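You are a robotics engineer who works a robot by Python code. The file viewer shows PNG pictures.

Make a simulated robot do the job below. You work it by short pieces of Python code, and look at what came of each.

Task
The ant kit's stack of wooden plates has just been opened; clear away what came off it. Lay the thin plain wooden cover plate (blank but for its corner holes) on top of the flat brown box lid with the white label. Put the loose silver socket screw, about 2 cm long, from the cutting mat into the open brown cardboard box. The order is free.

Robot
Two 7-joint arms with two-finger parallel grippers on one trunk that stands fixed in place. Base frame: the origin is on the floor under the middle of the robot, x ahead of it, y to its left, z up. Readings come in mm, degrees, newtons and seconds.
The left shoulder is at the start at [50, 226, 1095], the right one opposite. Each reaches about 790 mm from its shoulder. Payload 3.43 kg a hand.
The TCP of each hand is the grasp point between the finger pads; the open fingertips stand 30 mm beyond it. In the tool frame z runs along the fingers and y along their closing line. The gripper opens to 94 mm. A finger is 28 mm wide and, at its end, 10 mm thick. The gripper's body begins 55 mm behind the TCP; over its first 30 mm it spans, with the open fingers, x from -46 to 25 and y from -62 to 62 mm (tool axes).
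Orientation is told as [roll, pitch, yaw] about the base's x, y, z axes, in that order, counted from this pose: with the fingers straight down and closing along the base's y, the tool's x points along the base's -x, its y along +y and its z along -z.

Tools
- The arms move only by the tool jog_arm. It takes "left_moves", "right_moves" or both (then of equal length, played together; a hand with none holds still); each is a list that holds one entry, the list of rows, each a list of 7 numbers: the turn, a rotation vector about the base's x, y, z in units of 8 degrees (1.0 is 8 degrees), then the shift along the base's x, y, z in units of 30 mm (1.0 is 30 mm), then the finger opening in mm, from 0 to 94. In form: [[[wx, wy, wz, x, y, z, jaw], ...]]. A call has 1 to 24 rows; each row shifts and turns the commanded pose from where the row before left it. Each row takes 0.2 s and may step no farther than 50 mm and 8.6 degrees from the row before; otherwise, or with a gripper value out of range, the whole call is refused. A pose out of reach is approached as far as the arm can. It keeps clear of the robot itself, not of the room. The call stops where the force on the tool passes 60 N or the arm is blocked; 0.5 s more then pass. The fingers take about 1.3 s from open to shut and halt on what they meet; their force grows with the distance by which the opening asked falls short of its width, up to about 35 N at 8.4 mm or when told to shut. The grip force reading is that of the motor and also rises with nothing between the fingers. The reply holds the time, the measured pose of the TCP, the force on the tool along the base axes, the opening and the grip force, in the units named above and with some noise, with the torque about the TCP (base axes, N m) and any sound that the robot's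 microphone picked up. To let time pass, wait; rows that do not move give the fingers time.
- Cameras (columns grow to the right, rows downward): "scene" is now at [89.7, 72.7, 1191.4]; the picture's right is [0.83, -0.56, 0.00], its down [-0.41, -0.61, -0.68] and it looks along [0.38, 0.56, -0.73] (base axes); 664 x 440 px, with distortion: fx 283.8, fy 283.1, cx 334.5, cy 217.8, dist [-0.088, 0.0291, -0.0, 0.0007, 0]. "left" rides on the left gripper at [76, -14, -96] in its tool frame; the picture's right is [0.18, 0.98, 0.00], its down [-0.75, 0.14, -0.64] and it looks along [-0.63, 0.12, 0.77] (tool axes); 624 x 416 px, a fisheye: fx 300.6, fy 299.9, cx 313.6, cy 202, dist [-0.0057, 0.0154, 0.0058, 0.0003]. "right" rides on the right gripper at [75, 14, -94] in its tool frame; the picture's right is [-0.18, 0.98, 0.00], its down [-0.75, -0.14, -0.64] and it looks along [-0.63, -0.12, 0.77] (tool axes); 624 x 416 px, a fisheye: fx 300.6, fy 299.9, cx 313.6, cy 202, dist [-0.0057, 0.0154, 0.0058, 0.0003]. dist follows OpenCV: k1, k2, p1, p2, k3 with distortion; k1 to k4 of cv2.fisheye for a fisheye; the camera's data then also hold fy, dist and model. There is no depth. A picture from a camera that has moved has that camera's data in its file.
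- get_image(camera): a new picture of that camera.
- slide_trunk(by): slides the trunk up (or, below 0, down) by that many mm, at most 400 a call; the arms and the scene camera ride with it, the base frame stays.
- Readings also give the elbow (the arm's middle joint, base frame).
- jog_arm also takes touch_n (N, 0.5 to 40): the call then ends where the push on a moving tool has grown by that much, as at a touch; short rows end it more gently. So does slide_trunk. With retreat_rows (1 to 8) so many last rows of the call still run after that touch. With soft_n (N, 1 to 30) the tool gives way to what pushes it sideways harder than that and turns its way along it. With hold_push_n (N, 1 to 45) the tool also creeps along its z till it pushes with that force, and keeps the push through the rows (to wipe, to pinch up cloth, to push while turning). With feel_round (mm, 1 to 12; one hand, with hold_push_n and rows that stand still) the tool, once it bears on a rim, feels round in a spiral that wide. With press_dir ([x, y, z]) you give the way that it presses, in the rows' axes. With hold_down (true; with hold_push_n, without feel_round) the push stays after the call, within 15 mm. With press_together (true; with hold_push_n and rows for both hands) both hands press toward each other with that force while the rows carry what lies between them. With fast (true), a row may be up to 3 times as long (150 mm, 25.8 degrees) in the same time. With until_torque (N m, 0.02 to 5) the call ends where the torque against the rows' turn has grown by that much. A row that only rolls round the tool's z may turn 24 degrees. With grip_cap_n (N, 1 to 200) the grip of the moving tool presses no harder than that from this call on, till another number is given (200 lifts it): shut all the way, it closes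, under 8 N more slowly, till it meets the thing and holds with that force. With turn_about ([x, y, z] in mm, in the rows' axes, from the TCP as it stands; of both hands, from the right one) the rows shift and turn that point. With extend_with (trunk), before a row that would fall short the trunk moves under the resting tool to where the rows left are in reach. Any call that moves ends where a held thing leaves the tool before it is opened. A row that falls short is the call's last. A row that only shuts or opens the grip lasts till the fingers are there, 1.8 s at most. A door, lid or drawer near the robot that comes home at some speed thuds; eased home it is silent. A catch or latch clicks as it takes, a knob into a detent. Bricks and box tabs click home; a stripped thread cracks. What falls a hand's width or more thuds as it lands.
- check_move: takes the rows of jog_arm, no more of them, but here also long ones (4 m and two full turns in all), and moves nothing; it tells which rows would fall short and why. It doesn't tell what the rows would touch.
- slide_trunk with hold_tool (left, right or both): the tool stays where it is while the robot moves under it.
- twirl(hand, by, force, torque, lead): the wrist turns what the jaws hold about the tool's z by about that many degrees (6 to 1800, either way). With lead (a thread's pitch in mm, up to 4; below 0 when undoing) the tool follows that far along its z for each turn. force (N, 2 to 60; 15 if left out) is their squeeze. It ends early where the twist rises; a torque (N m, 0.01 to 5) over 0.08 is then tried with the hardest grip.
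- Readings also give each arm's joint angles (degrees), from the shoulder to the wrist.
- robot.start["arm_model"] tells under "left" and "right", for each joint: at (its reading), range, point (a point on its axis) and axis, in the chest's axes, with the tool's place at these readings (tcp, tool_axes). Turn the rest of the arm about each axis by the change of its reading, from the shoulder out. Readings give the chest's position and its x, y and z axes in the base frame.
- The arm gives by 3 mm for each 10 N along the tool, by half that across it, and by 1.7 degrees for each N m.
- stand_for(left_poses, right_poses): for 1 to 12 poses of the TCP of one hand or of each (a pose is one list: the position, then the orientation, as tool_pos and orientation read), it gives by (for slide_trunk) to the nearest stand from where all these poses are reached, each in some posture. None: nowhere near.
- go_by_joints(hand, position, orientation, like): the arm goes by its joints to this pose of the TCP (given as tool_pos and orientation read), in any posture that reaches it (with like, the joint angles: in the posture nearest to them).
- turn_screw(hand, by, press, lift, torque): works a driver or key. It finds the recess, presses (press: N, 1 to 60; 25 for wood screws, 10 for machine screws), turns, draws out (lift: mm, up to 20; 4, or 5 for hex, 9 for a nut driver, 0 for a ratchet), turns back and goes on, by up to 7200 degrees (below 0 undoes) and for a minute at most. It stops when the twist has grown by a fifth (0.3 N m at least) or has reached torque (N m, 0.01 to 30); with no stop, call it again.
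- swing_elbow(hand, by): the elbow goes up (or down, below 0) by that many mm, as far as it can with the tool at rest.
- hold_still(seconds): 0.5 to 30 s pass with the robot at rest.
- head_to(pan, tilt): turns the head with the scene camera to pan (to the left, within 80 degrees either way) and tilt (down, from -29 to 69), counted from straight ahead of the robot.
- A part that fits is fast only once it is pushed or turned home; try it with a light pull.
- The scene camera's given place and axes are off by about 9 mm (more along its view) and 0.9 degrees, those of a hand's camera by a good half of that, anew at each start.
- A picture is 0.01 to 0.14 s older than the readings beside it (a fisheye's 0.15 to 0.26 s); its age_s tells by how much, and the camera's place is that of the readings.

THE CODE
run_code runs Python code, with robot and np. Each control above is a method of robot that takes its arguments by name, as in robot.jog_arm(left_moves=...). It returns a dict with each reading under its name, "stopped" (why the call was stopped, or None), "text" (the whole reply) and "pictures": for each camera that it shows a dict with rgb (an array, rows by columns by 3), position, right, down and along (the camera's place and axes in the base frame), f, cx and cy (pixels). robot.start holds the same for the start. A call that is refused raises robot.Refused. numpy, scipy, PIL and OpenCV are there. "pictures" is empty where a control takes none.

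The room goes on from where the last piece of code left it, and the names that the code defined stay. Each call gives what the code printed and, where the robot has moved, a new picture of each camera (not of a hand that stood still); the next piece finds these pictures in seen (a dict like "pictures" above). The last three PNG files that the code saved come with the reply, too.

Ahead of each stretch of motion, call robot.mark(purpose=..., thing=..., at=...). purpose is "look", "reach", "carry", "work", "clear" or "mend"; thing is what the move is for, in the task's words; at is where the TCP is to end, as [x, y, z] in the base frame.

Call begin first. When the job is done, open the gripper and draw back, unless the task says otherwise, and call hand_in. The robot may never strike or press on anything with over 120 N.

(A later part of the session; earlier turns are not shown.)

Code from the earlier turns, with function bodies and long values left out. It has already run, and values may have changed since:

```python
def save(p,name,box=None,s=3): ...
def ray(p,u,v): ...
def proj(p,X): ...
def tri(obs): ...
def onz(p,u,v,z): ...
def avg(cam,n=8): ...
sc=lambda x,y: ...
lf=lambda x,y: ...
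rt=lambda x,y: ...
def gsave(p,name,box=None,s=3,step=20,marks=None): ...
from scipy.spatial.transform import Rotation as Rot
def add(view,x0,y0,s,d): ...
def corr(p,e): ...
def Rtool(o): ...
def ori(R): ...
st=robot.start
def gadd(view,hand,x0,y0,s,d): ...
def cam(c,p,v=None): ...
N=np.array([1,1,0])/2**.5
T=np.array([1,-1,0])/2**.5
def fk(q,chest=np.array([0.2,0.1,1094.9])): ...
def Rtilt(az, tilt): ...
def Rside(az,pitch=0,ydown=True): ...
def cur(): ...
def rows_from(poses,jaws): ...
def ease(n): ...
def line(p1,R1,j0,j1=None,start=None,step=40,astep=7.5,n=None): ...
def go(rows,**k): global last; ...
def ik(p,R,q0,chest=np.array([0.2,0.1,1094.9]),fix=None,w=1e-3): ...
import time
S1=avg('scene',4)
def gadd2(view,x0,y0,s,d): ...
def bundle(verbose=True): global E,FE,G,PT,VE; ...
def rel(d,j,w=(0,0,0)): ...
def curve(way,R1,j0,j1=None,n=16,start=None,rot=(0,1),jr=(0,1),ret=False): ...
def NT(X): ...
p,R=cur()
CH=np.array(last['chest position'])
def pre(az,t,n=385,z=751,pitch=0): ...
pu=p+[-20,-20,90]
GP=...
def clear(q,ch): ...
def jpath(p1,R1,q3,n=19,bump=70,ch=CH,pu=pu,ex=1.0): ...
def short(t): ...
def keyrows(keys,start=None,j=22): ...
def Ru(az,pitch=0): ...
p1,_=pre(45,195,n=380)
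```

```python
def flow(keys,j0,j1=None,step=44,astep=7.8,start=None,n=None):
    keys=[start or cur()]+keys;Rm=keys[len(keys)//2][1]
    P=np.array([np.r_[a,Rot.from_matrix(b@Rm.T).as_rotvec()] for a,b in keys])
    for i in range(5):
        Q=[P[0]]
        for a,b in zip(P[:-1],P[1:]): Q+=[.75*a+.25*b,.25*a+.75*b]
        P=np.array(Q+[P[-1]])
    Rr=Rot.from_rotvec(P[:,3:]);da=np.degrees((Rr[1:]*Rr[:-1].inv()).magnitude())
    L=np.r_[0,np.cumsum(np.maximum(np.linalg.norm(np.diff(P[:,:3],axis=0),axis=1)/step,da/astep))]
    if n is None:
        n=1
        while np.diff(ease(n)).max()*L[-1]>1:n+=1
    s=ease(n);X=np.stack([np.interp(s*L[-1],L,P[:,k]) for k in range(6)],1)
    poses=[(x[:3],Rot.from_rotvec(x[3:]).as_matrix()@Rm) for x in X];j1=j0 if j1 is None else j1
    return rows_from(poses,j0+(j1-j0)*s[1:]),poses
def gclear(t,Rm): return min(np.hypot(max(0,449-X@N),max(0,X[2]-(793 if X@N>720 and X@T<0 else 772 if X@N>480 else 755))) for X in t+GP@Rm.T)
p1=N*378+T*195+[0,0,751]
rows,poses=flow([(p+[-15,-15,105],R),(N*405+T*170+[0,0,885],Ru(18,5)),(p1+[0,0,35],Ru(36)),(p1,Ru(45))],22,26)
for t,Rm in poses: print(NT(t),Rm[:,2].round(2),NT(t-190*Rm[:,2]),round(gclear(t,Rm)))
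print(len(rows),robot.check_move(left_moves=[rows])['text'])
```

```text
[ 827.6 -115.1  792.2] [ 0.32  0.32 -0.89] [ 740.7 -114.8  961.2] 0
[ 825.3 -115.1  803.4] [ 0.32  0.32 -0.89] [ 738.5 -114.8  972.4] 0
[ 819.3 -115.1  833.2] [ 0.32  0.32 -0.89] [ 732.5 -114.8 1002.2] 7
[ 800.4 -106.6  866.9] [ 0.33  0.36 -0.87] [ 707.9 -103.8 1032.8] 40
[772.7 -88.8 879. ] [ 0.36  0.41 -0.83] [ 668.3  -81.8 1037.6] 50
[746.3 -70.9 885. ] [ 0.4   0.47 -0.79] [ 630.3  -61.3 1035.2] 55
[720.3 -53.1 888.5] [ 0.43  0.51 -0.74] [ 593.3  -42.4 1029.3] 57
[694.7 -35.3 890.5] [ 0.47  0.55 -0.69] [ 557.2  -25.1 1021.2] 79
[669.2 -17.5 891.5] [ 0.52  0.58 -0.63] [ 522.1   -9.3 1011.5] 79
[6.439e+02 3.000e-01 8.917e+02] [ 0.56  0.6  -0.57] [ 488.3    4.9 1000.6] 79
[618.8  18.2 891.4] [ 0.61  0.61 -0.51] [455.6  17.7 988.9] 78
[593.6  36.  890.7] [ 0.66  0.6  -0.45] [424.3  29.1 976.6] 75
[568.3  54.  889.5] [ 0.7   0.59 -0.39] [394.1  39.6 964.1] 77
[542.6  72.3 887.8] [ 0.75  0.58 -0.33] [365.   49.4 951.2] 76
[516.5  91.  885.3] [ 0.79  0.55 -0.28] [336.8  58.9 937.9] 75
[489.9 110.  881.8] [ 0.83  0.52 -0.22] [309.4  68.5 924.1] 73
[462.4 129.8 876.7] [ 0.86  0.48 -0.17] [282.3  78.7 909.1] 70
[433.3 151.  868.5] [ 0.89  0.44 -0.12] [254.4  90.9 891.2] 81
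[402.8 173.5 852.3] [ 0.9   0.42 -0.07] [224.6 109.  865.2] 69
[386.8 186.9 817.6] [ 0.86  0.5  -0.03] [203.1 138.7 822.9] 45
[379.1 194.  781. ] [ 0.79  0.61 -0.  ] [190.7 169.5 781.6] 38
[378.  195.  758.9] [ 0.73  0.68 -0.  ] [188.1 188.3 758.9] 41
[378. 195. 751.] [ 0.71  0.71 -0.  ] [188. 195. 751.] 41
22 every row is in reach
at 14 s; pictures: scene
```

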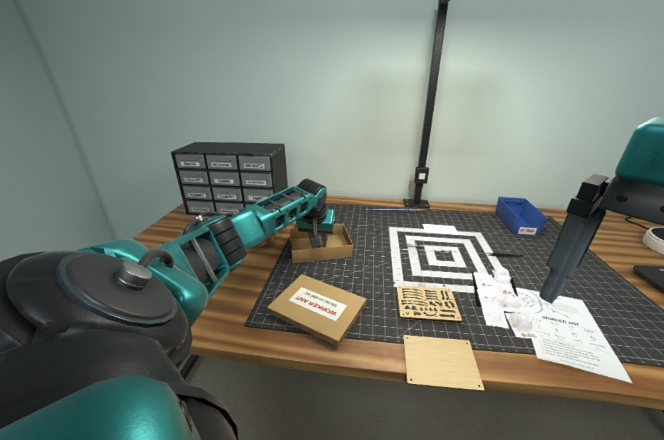

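```python
robot.mark(purpose="reach",thing="plain wooden cover plate",at=(N*412+T*195+[0,0,751]).round().tolist())
go(rows);print(NT(cur()[0]))
L6=avg('left',4);L6=avg('left',6);S6=avg('scene',6)
c6=cam('left',L6)
gsave(L6,'a.png',None,2.8,marks=proj(c6,[N*428+T*108+[0,0,752.3],N*428+T*238.6+[0,0,752.3],PT['pl.nl'],PT['pl.nr']]))
gsave(S6,'b.png',(250,250,550,440),6)
```

```text
clock: 18.9
left_tool_pos: [404.7, 128.5, 752.8]
left_orientation: [90.3, 0.2, -45.1]
left_wrist_force: [0.3, 0.8, -0.4]
left_ft_torque: [0.01, 0.04, -0.01]
left_gripper_width: 24.7
left_finger_force: 0.0
left_joint angles: [7.6, 4.3, -56.3, 84.4, -80.6, -100.2, 4.7]
left_elbow: [100.8, 233.4, 798.7]
right_tool_pos: [342.7, 48.5, 1099.3]
right_orientation: [0.0, 0.0, 0.0]
right_wrist_force: [-0.1, -0.5, -0.2]
right_ft_torque: [-0.03, 0.02, -0.01]
right_gripper_width: 94.0
right_finger_force: 0.1
right_joint angles: [108.4, 4.6, -73.3, 91.6, -70.3, 106.8, -87.4]
right_elbow: [339.8, -230.5, 1197.4]
left joints allow a turn about the tool's z of: [180.0, -30.0]
trunk travel left (down, up): [-123.0, 144.0]
chest position: [-0.3, 0.4, 1096.3]
chest axes: [[1.0, 0.0, 0.0], [0.0, 1.0, 0.0], [0.0, 0.0, 1.0]]
head pan, tilt: [52.0, 28.1]
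[377.  195.3 752.8]
at 19 s; pictures: scene, left, a.png, b.png
```

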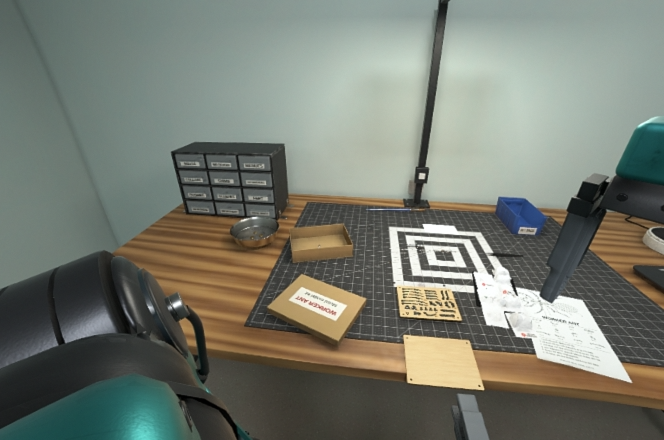

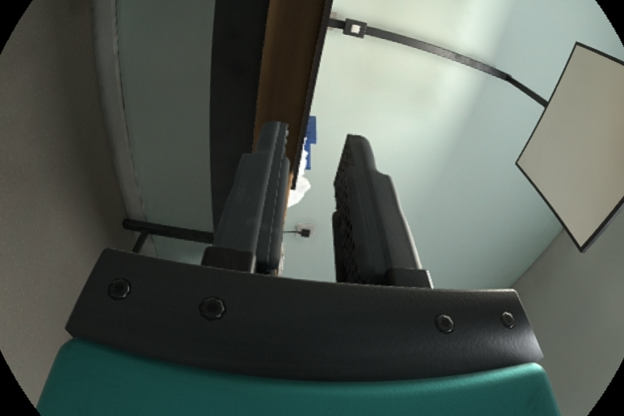

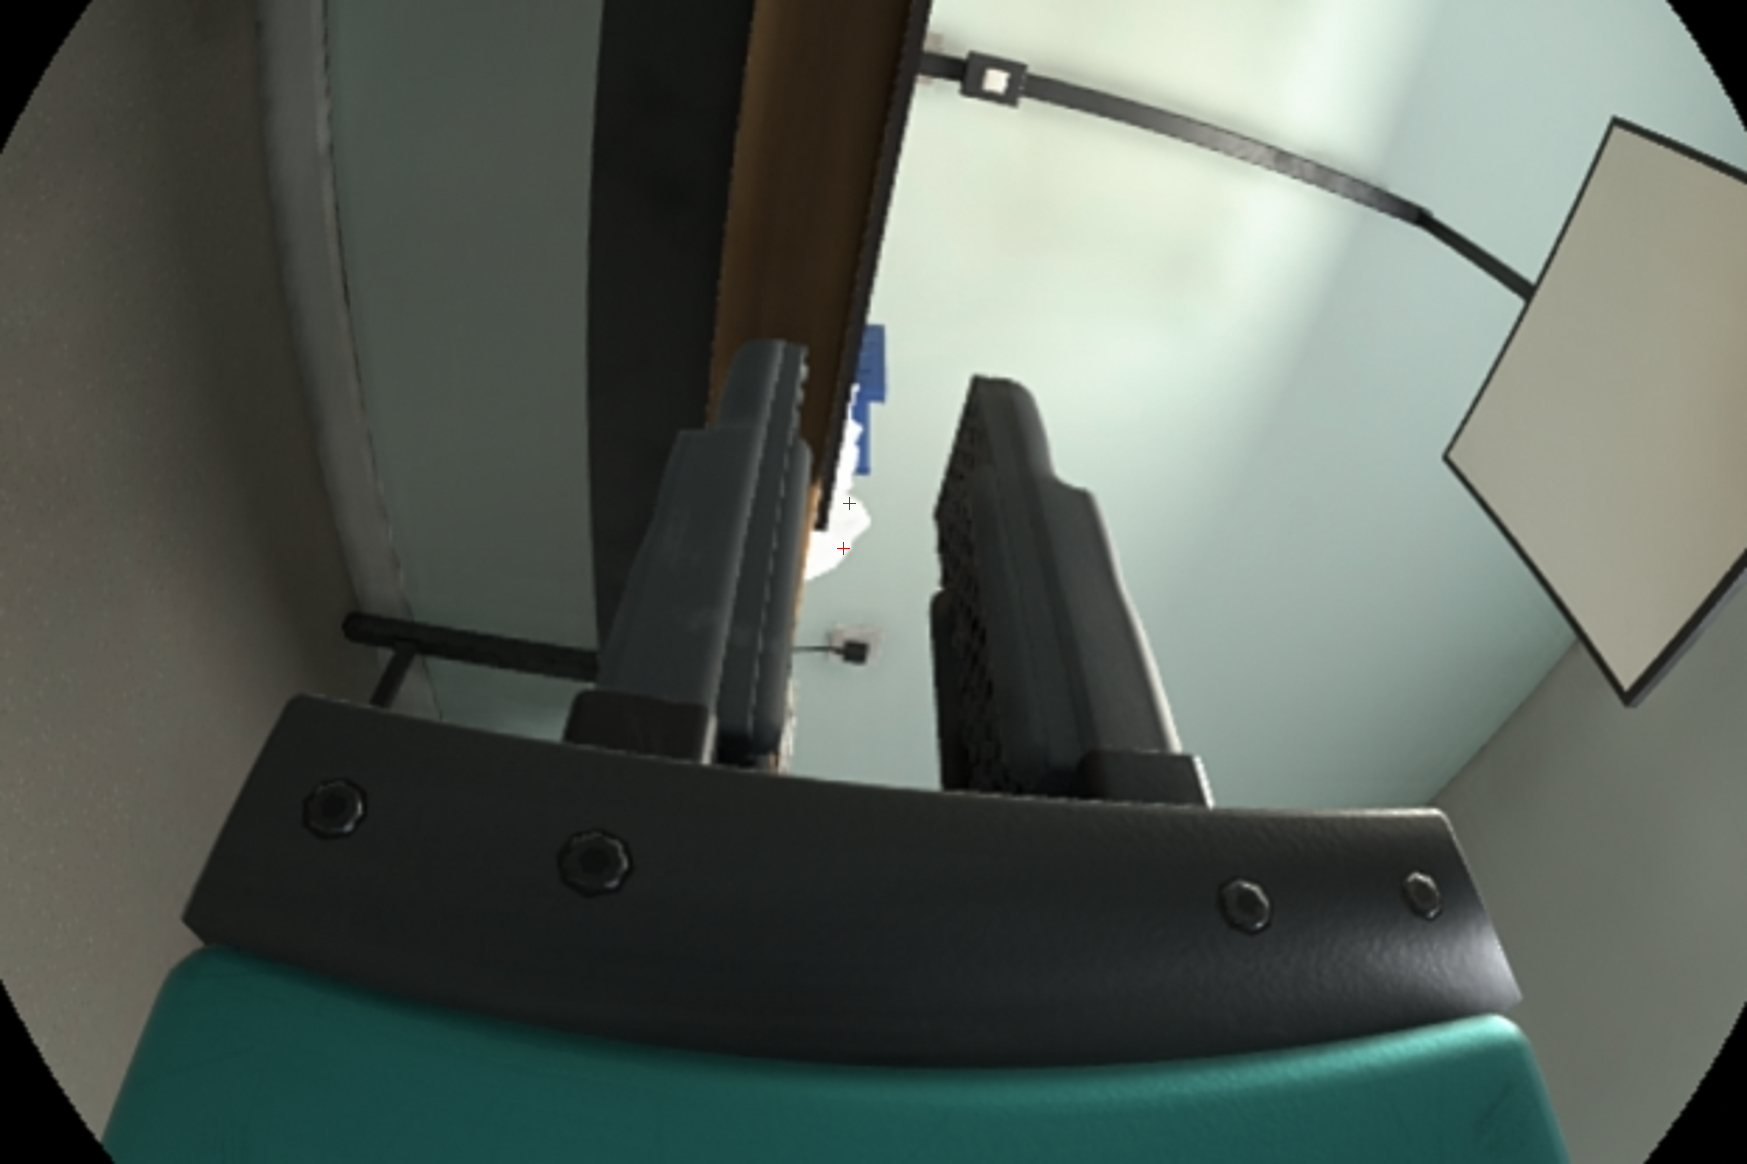

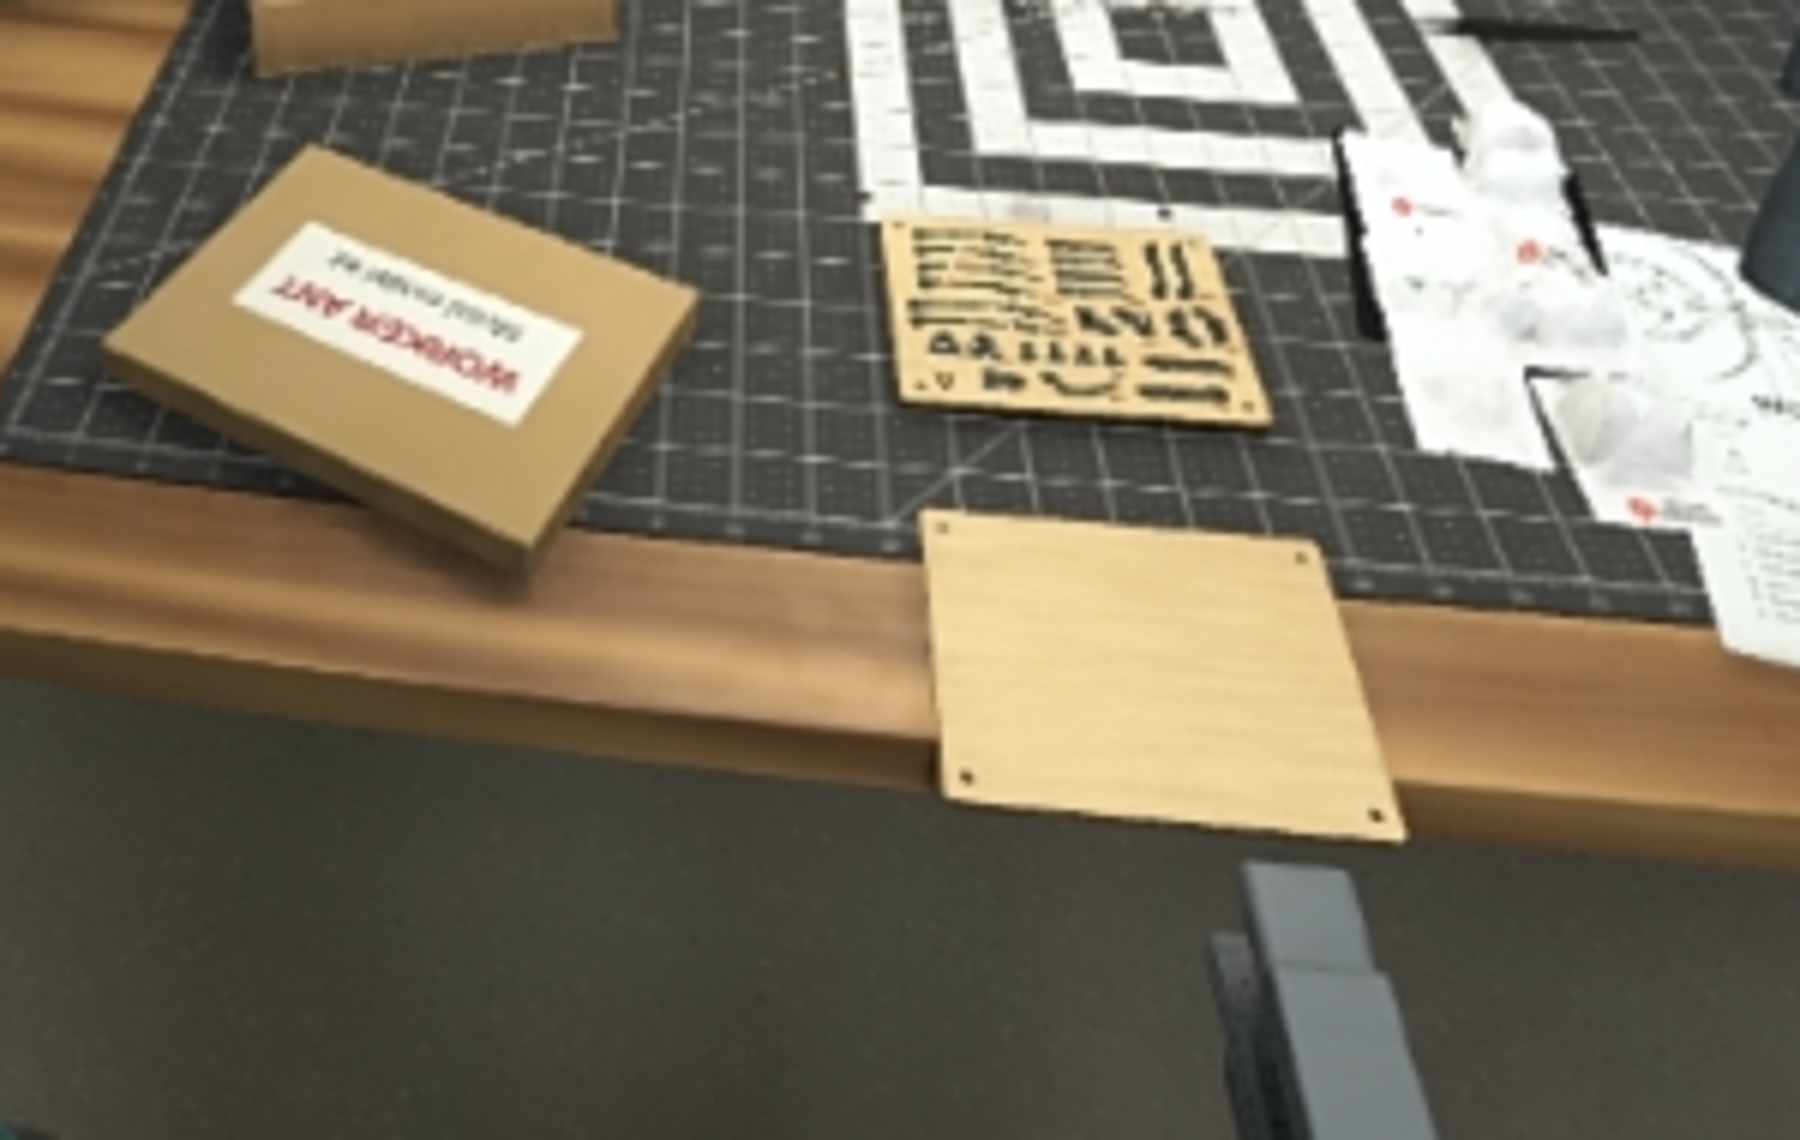

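```python
p,R=cur()
B=dict(L6);B['rgb']=255*(L6['rgb']/255)**.5
gsave(B,'a.png',(240,0,360,230),7)
s6=cam('scene',S6)
ft=[p+R@[x,y,30] for x in(-14,14) for y in (12.4+10,-12.4)]
gsave(S6,'b.png',(390,320,520,440),11,marks=proj(s6,ft+[PT[k] for k in('pl.nl','pl.nr','pl.fl','pl.fr')]))
def onN(c,a,b,n):
    o,d=ray(c,a,b);return o+d*(n-o@N)/(d@N)
print('cam',NT(c6['position']))
g=L6['rgb'].mean(2)
for row in (5,40,70,100,160,180):
    i=int(np.argmax(np.diff(g[row,285:345])))+285;w=np.diff(g[row,i-2:i+4]);e=i-1.5+(w*np.arange(5)).sum()/w.sum()
    print(row,round(e,1),NT(onN(c6,e,row,431)),L6['rgb'][row,i-9:i+1,0].round())
print(tri([(c6,826/2.8-.5,530/2.8-.5),(s6,250+1407/6-.5,250+843/6-.5)]))
print(NT(tri([(c6,826/2.8-.5,530/2.8-.5),(s6,250+1406/6-.5,250+842/6-.5)])[0]))
```

```text
cam [286.1 124.8 738.3]
5 331.4 [431.  129.2 748.6] [25. 22. 26. 39. 41. 41. 40. 38. 34. 84.]
40 324.0 [431.  146.6 748.5] [32. 27. 26. 38. 44. 43. 41. 40. 33. 50.]
70 318.0 [431.  162.  748.6] [35. 32. 31. 40. 46. 44. 41. 39. 32. 49.]
100 311.8 [431.  178.4 748.4] [37. 32. 28. 32. 41. 41. 40. 38. 30. 59.]
160 299.9 [431.  215.4 748.2] [40. 36. 37. 36. 39. 44. 42. 40. 33. 62.]
180 296.2 [431.  229.7 748.1] [118. 117. 137. 166. 176.  86.  40.  35.  53. 126.]
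(array([472.6, 135.7, 748. ]), [2.0, 2.0])
[430.2 238.2 748. ]
at 19 s; pictures: a.png, b.png
```

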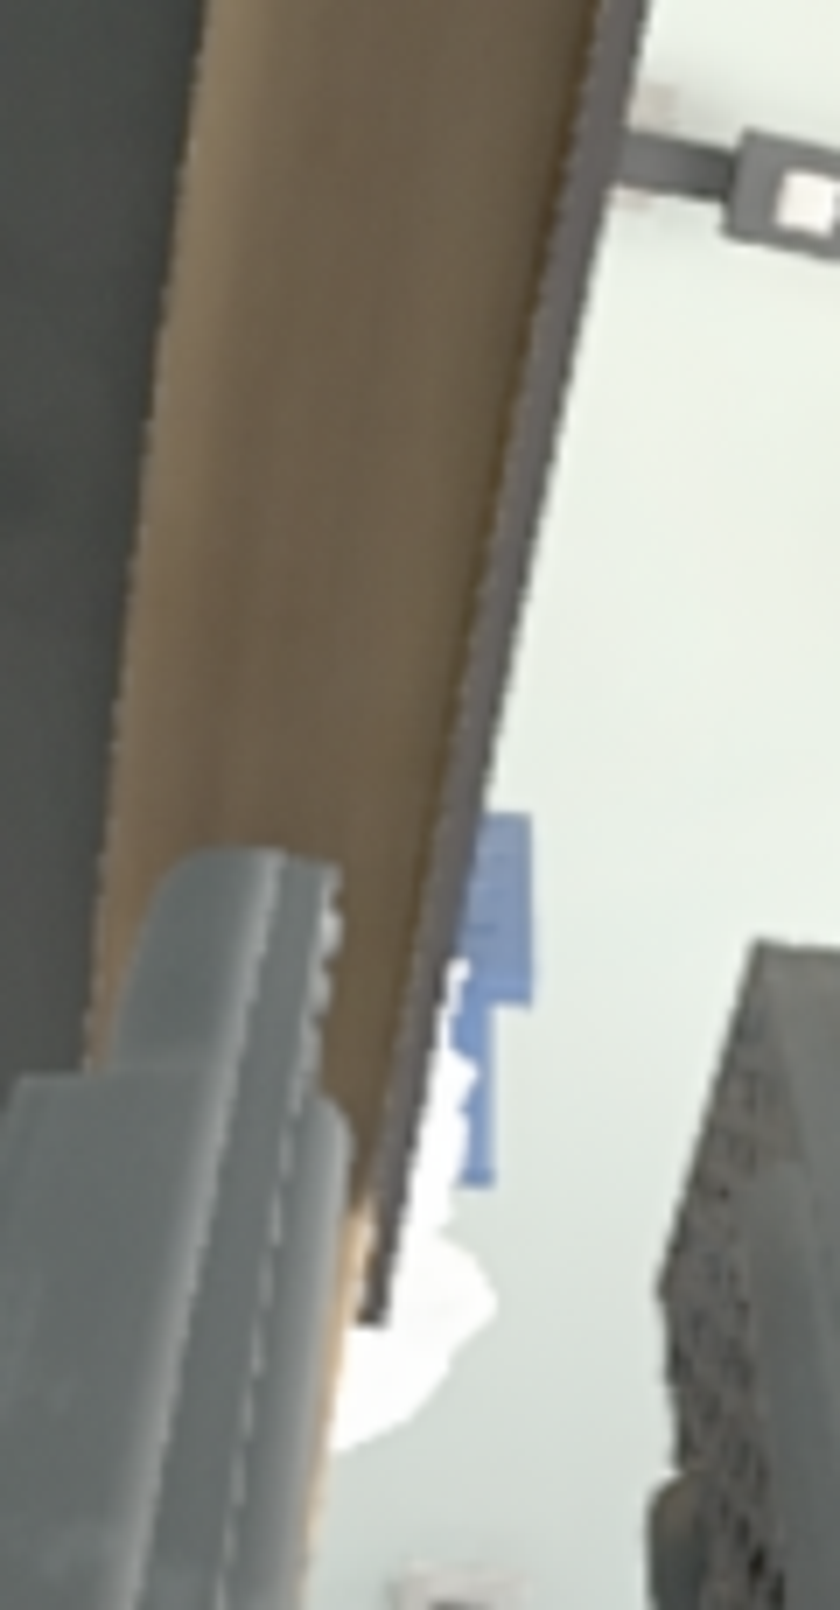

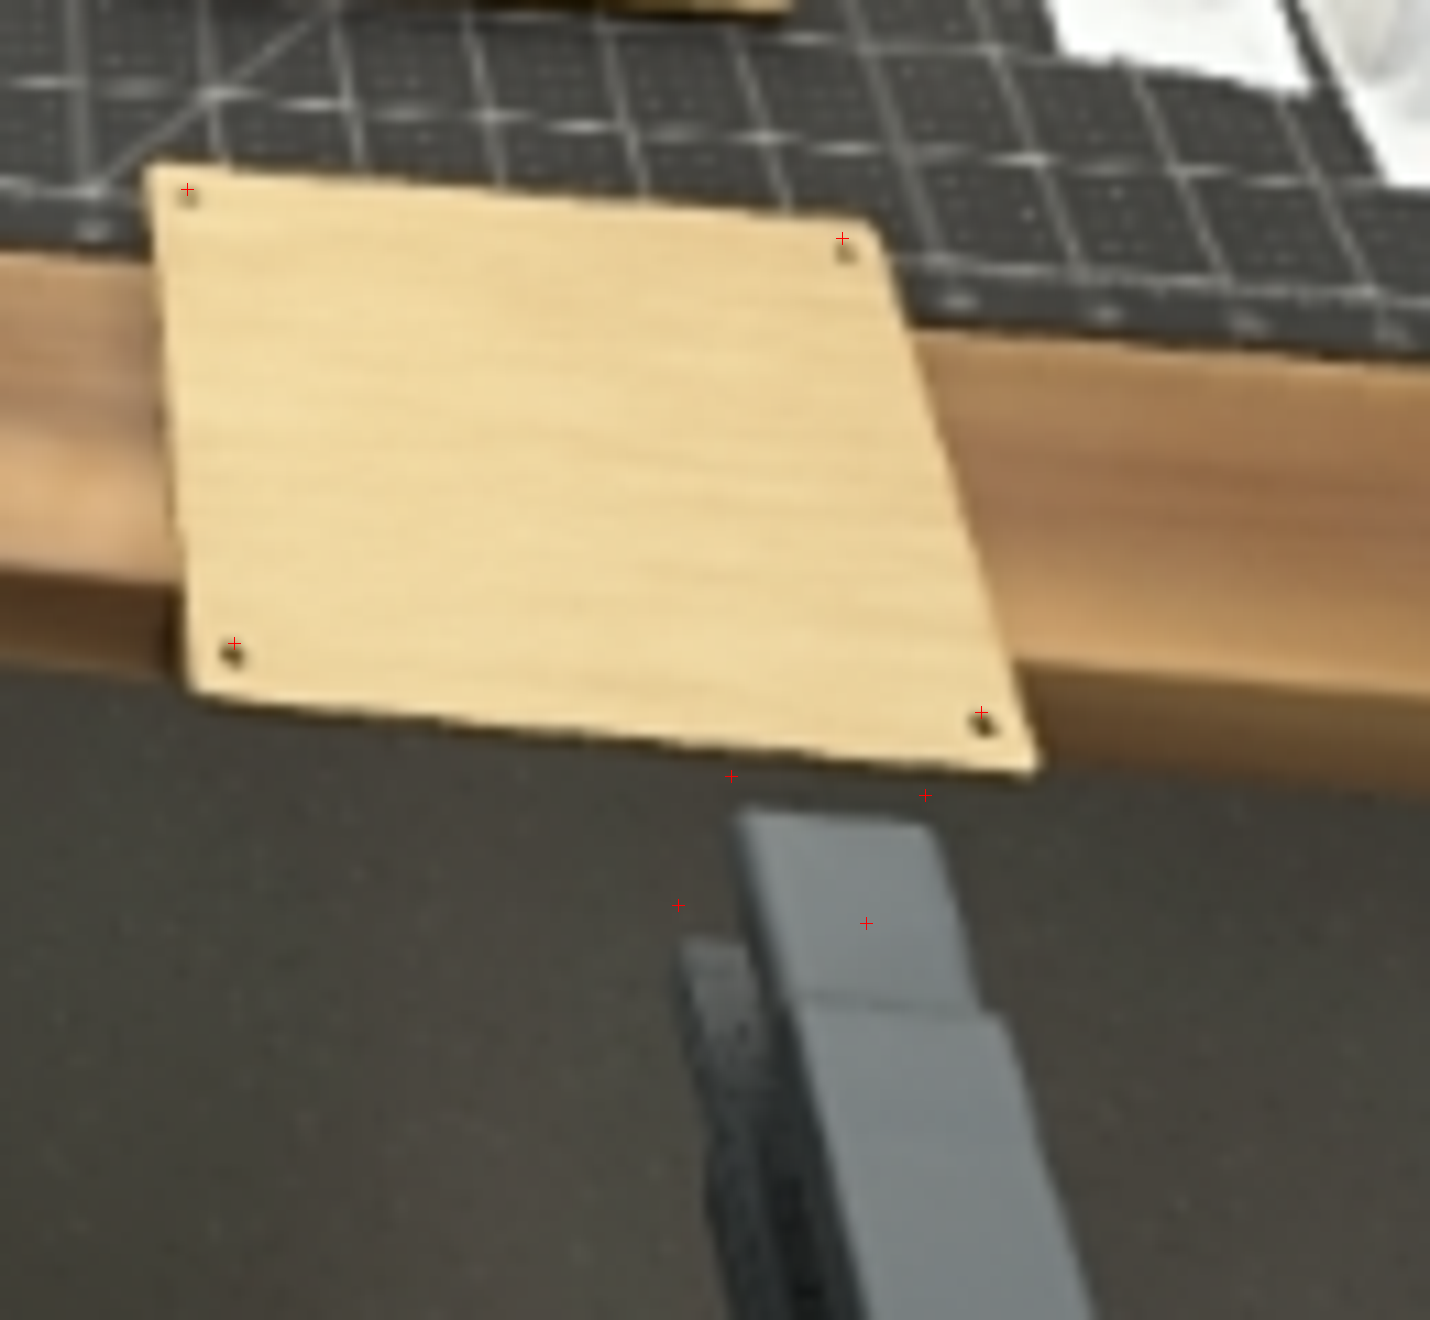

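```python
f=lambda x,y,z:NT(onz(s6,390+x/11-.5,320+y/11-.5,z))
print('lower tip',f(715,940,739.3),'upper tip',f(835,815,773.5),'true',NT(p+R@[0,0,29.5]))
print('plate',f(800,756,748.3),f(188,692,748.5),f(1041,778,748.1),'table',f(1015,660,746.3),f(175,584,746.5))
for zf in (748.3,751,753.5): print('far',f(143,161,zf),f(880,222,zf),'holes',f(189,196,zf-.3),f(846,253,zf-.3),f(232,653,748.6),f(983,723,748.6))
h=lambda x,y:(c6,240+x/7-.5,y/7-.5)
def onT(c,a,b,t):
    o,d=ray(c,a,b);return o+d*(t-o@T)/(d@T)
for t in (238.5,240.5):print('corner',NT(onT(*h(386,1328),t)),'table edge at plate side',NT(onT(*h(376,1195),t)))
```

```text
lower tip [403.  186.1 739.3] upper tip [403.7 196.  773.5] true [406.5 195.4 753. ]
plate [428.3 202.8 748.3] [429.1 108.  748.5] [428.4 239.8 748.1] table [449.4 242.7 746.3] [449.2 107.9 746.5]
far [534.2 108.6 748.3] [534.2 243.4 748.3] holes [527.3 116.5 748. ] [526.8 235.3 748. ] [436.5 115.6 748.6] [436.5 233.2 748.6]
far [531.9 108.1 751. ] [531.9 242.1 751. ] holes [525.  116.  750.7] [524.5 234.1 750.7] [436.5 115.6 748.6] [436.5 233.2 748.6]
far [529.7 107.6 753.5] [529.7 240.9 753.5] holes [522.9 115.5 753.2] [522.4 233.  753.2] [436.5 115.6 748.6] [436.5 233.2 748.6]
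corner [433.3 238.5 748.3] table edge at plate side [453.9 238.5 746.5]
corner [435.9 240.5 748.5] table edge at plate side [456.9 240.5 746.6]
at 19 s; pictures: none, as the robot has not moved
```

```python
s1=cam('scene',S1);t0=np.array(st['left_tool_pos']);Rt0=Rtool(st['left_orientation'])
M=[[76,-14,-96],[70,-12,-89],[24,-50,-57],[-24,-50,-57],[24,50,-57],[-46,-50,-85],[100,-14,-80],[100,-14,-100]]
gsave(S1,'a.png',(245,110,365,260),10,marks=proj(s1,t0+np.array(M)@Rt0.T))
print(((proj(s1,t0+np.array(M)@Rt0.T)+.5-[245,110])*10).round())
```

```text
[[ 317.  645.]
 [ 355.  681.]
 [ 801.  904.]
 [1064.  824.]
 [ 443.  707.]
 [1182.  614.]
 [ 163.  799.]
 [ 145.  653.]]
at 19 s; pictures: a.png
```

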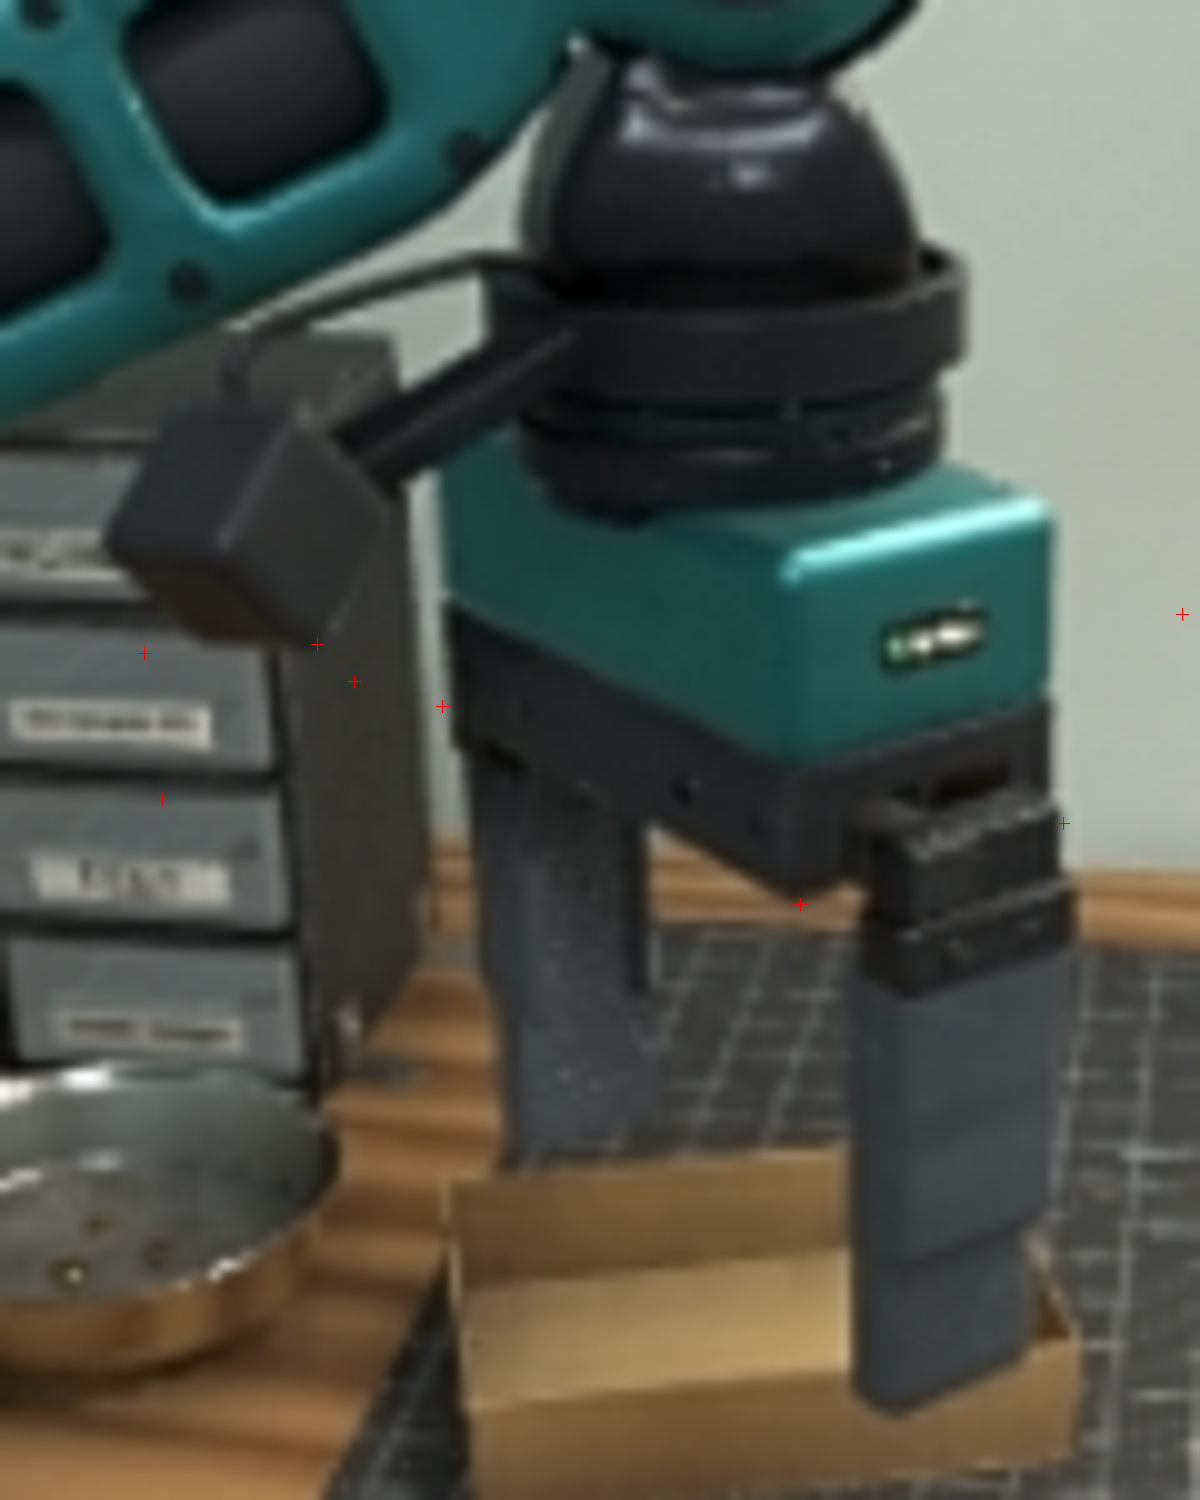

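```python
Rg=Ru(45,-2.5);pgp=N*447+T*195.5+[0,0,747.5]-30*Rg[:,2]
rows,_=flow([(N*392+T*195.5+[0,0,746],Rg),(pgp,Rg)],24,14,step=12)
print(len(rows),robot.check_move(left_moves=[rows])['text'])
robot.mark(purpose="reach",thing="plain wooden cover plate",at=pgp.round().tolist())
go(rows);p,R=cur();print(NT(p),NT(pgp),R[:,2],R[:,0])
L7=avg('left',4);L7=avg('left',6);S7=avg('scene',6)
c7=cam('left',L7)
B=dict(L7);B['rgb']=255*(L7['rgb']/255)**.5
gsave(B,'a.png',(240,60,380,260),7,marks=proj(c7,[p+R@[x,0,15] for x in (-40,-14,14,30)]))
gsave(S7,'b.png',(390,320,520,440),8)
```

```text
6 every row is in reach
clock: 20.3
left_tool_pos: [434.1, 155.9, 745.5]
left_orientation: [91.8, 0.0, -44.9]
left_wrist_force: [0.2, 0.2, -0.3]
left_ft_torque: [0.01, 0.0, 0.0]
left_gripper_width: 14.8
left_finger_force: 0.0
left_joint angles: [10.4, 6.5, -53.8, 80.8, -78.7, -96.7, 7.8]
left_elbow: [117.3, 246.8, 799.7]
right_tool_pos: [342.8, 48.6, 1099.2]
right_orientation: [0.0, 0.0, 0.0]
right_wrist_force: [0.5, 0.0, 0.0]
right_ft_torque: [0.01, -0.03, 0.01]
right_gripper_width: 94.0
right_finger_force: 0.0
right_joint angles: [108.4, 4.7, -73.3, 91.6, -70.4, 106.8, -87.4]
right_elbow: [339.8, -230.5, 1197.4]
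left joints allow a turn about the tool's z of: [180.0, -160.0]
trunk travel left (down, up): [-123.0, 144.0]
chest position: [-0.3, 0.5, 1096.2]
chest axes: [[1.0, 0.0, 0.0], [0.0, 1.0, -0.0001], [0.0, 0.0001, 1.0]]
head pan, tilt: [52.0, 28.1]
[417.2 196.7 745.5] [417.  195.5 746.2] [0.70552327 0.70799031 0.03141076] [-0.70833984  0.70587157  0.        ]
at 20 s; pictures: scene, left, a.png, b.png
```

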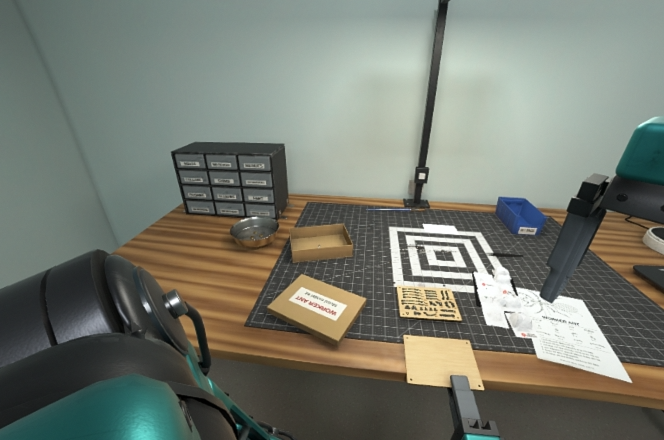

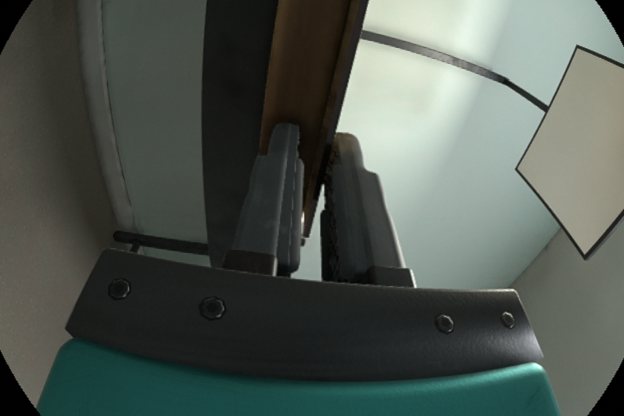

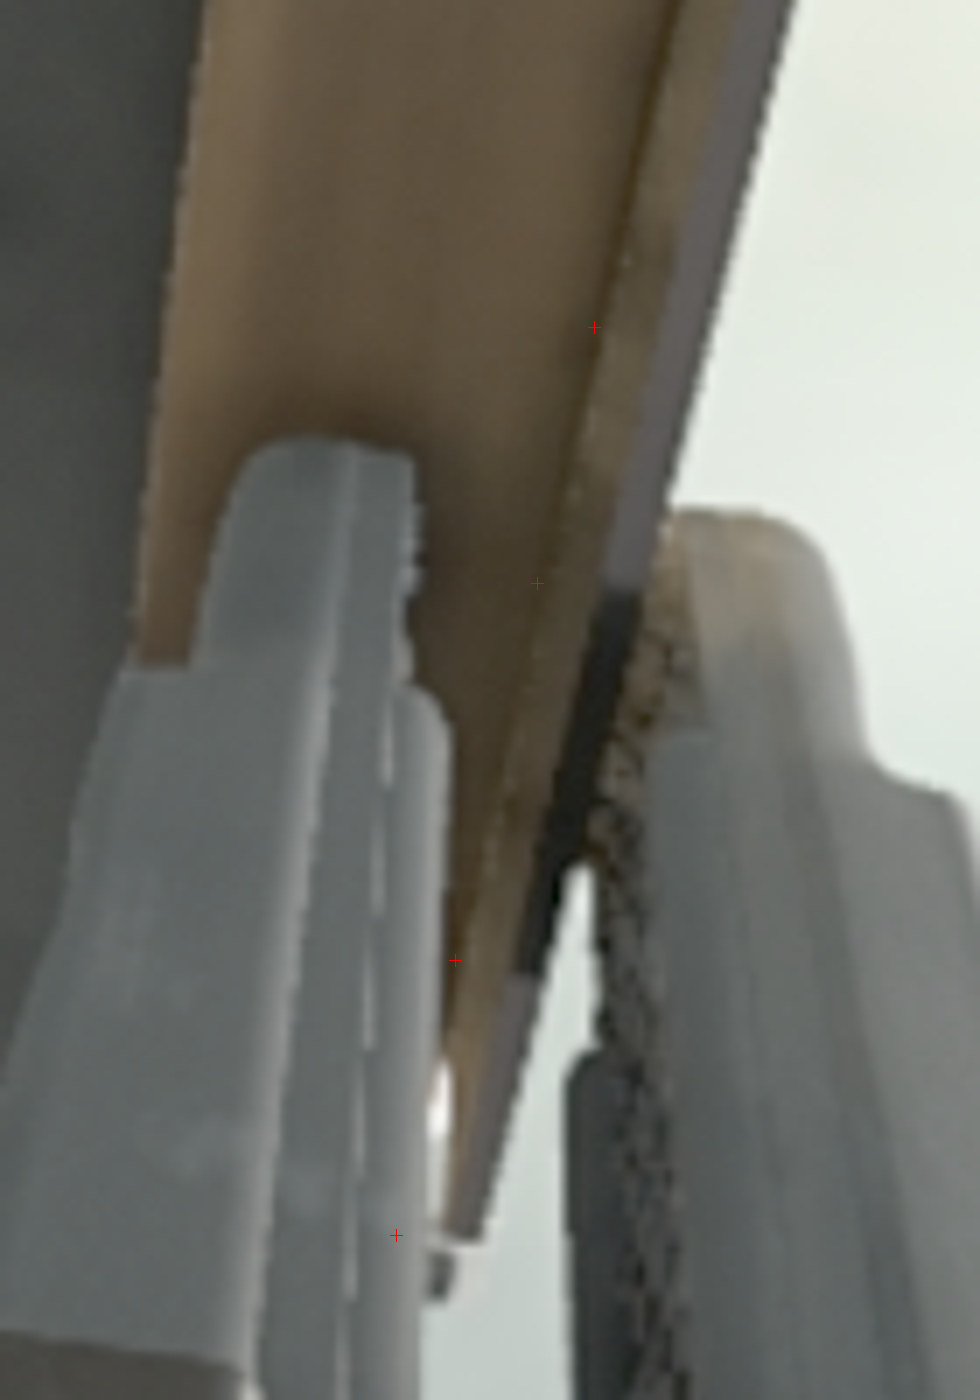

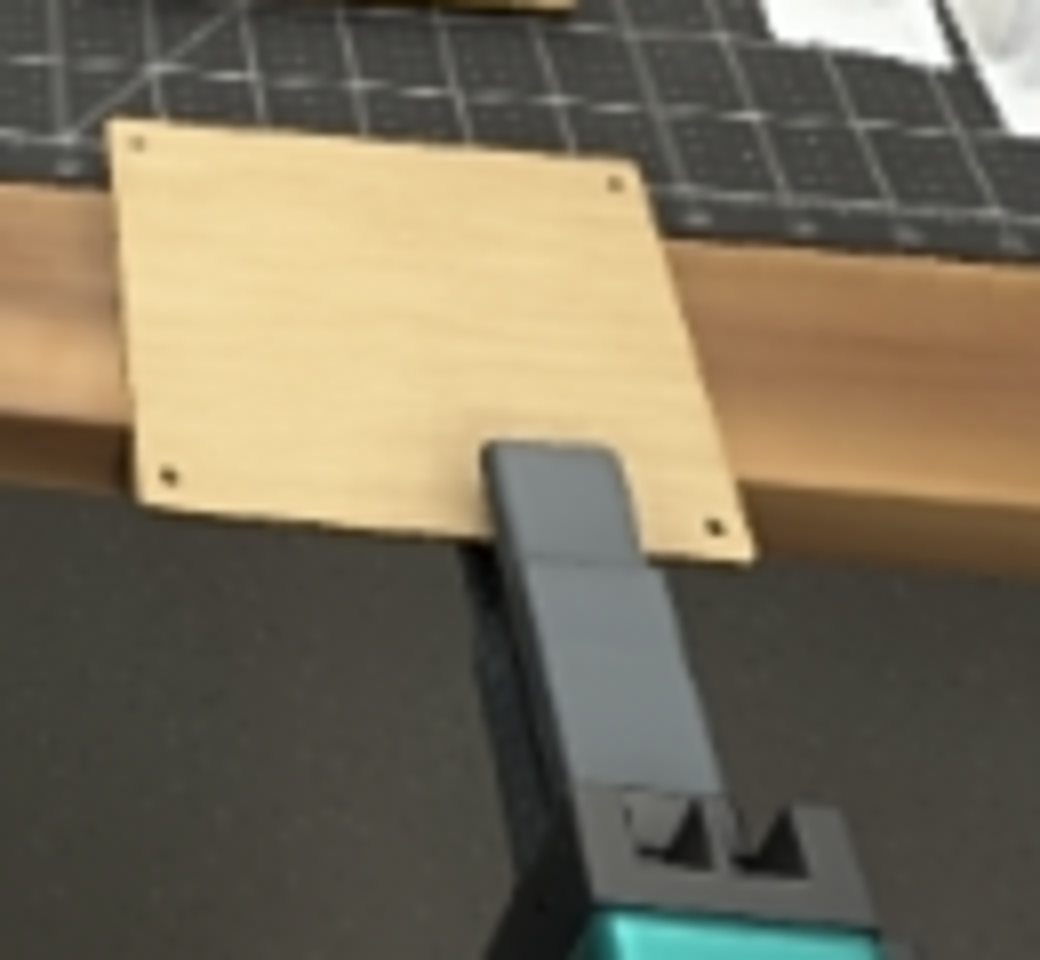

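```python
def fresh(c,n=6):
    time.sleep(.35);return avg(c,n)
L7=fresh('left');S7=avg('scene',6);c7=cam('left',L7)
p,R=cur();print(R.T@(L7['position']-p),L7['age_s'])
def toolz(c,a,b,z):
    o,d=ray(c,a,b);o=R.T@(o-p);d=R.T@d;return (o+d*(z-o[2])/d[2]).round(1)
def toolx(c,a,b,x):
    o,d=ray(c,a,b);o=R.T@(o-p);d=R.T@d;return (o+d*(x-o[0])/d[0]).round(1)
g=L7['rgb'].mean(2)
for row in (5,50,80,110,125):
    i=int(np.argmax(np.diff(g[row,310:390])))+310;w=np.diff(g[row,i-2:i+4]);e=i-1.5+(w*np.arange(5)).sum()/w.sum()
    print(row,round(e,1),NT(onN(c7,e,row,430)),toolz(c7,e,row,13))
print(toolx(c7,240+478/7-.5,60+1241/7-.5,-42),toolx(c7,240+478/7-.5,60+1241/7-.5,-44))
B=dict(L7);B['rgb']=255*(L7['rgb']/255)**.5
gsave(B,'a.png',(240,60,380,260),7,marks=proj(c7,[p+R@[x,0,15] for x in (-40,-14,14,30)]))
s7=cam('scene',S7)
gsave(S7,'b.png',(390,320,520,440),8,marks=proj(s7,[p+R@[x,y,30] for x in(-14,14) for y in (7.4+10,)]+[PT[k] for k in('pl.nl','pl.nr','pl.fl','pl.fr')]))
```

```text
[ 76.88918131 -13.56869283 -96.71853169] 0.23
5 366.9 [430.  126.7 751.9] [70.  6. 13.]
50 355.8 [430.  143.  751.9] [53.7  6.  13. ]
80 348.2 [430.  154.3 751.9] [42.4  6.  13. ]
110 340.8 [430.  166.3 751.9] [30.4  6.  13. ]
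125 336.9 [430.  172.6 751.9] [24.1  6.  13. ]
[-42.    6.3  17.4] [-44.    6.7  19.3]
at 20 s; pictures: a.png, b.png
```

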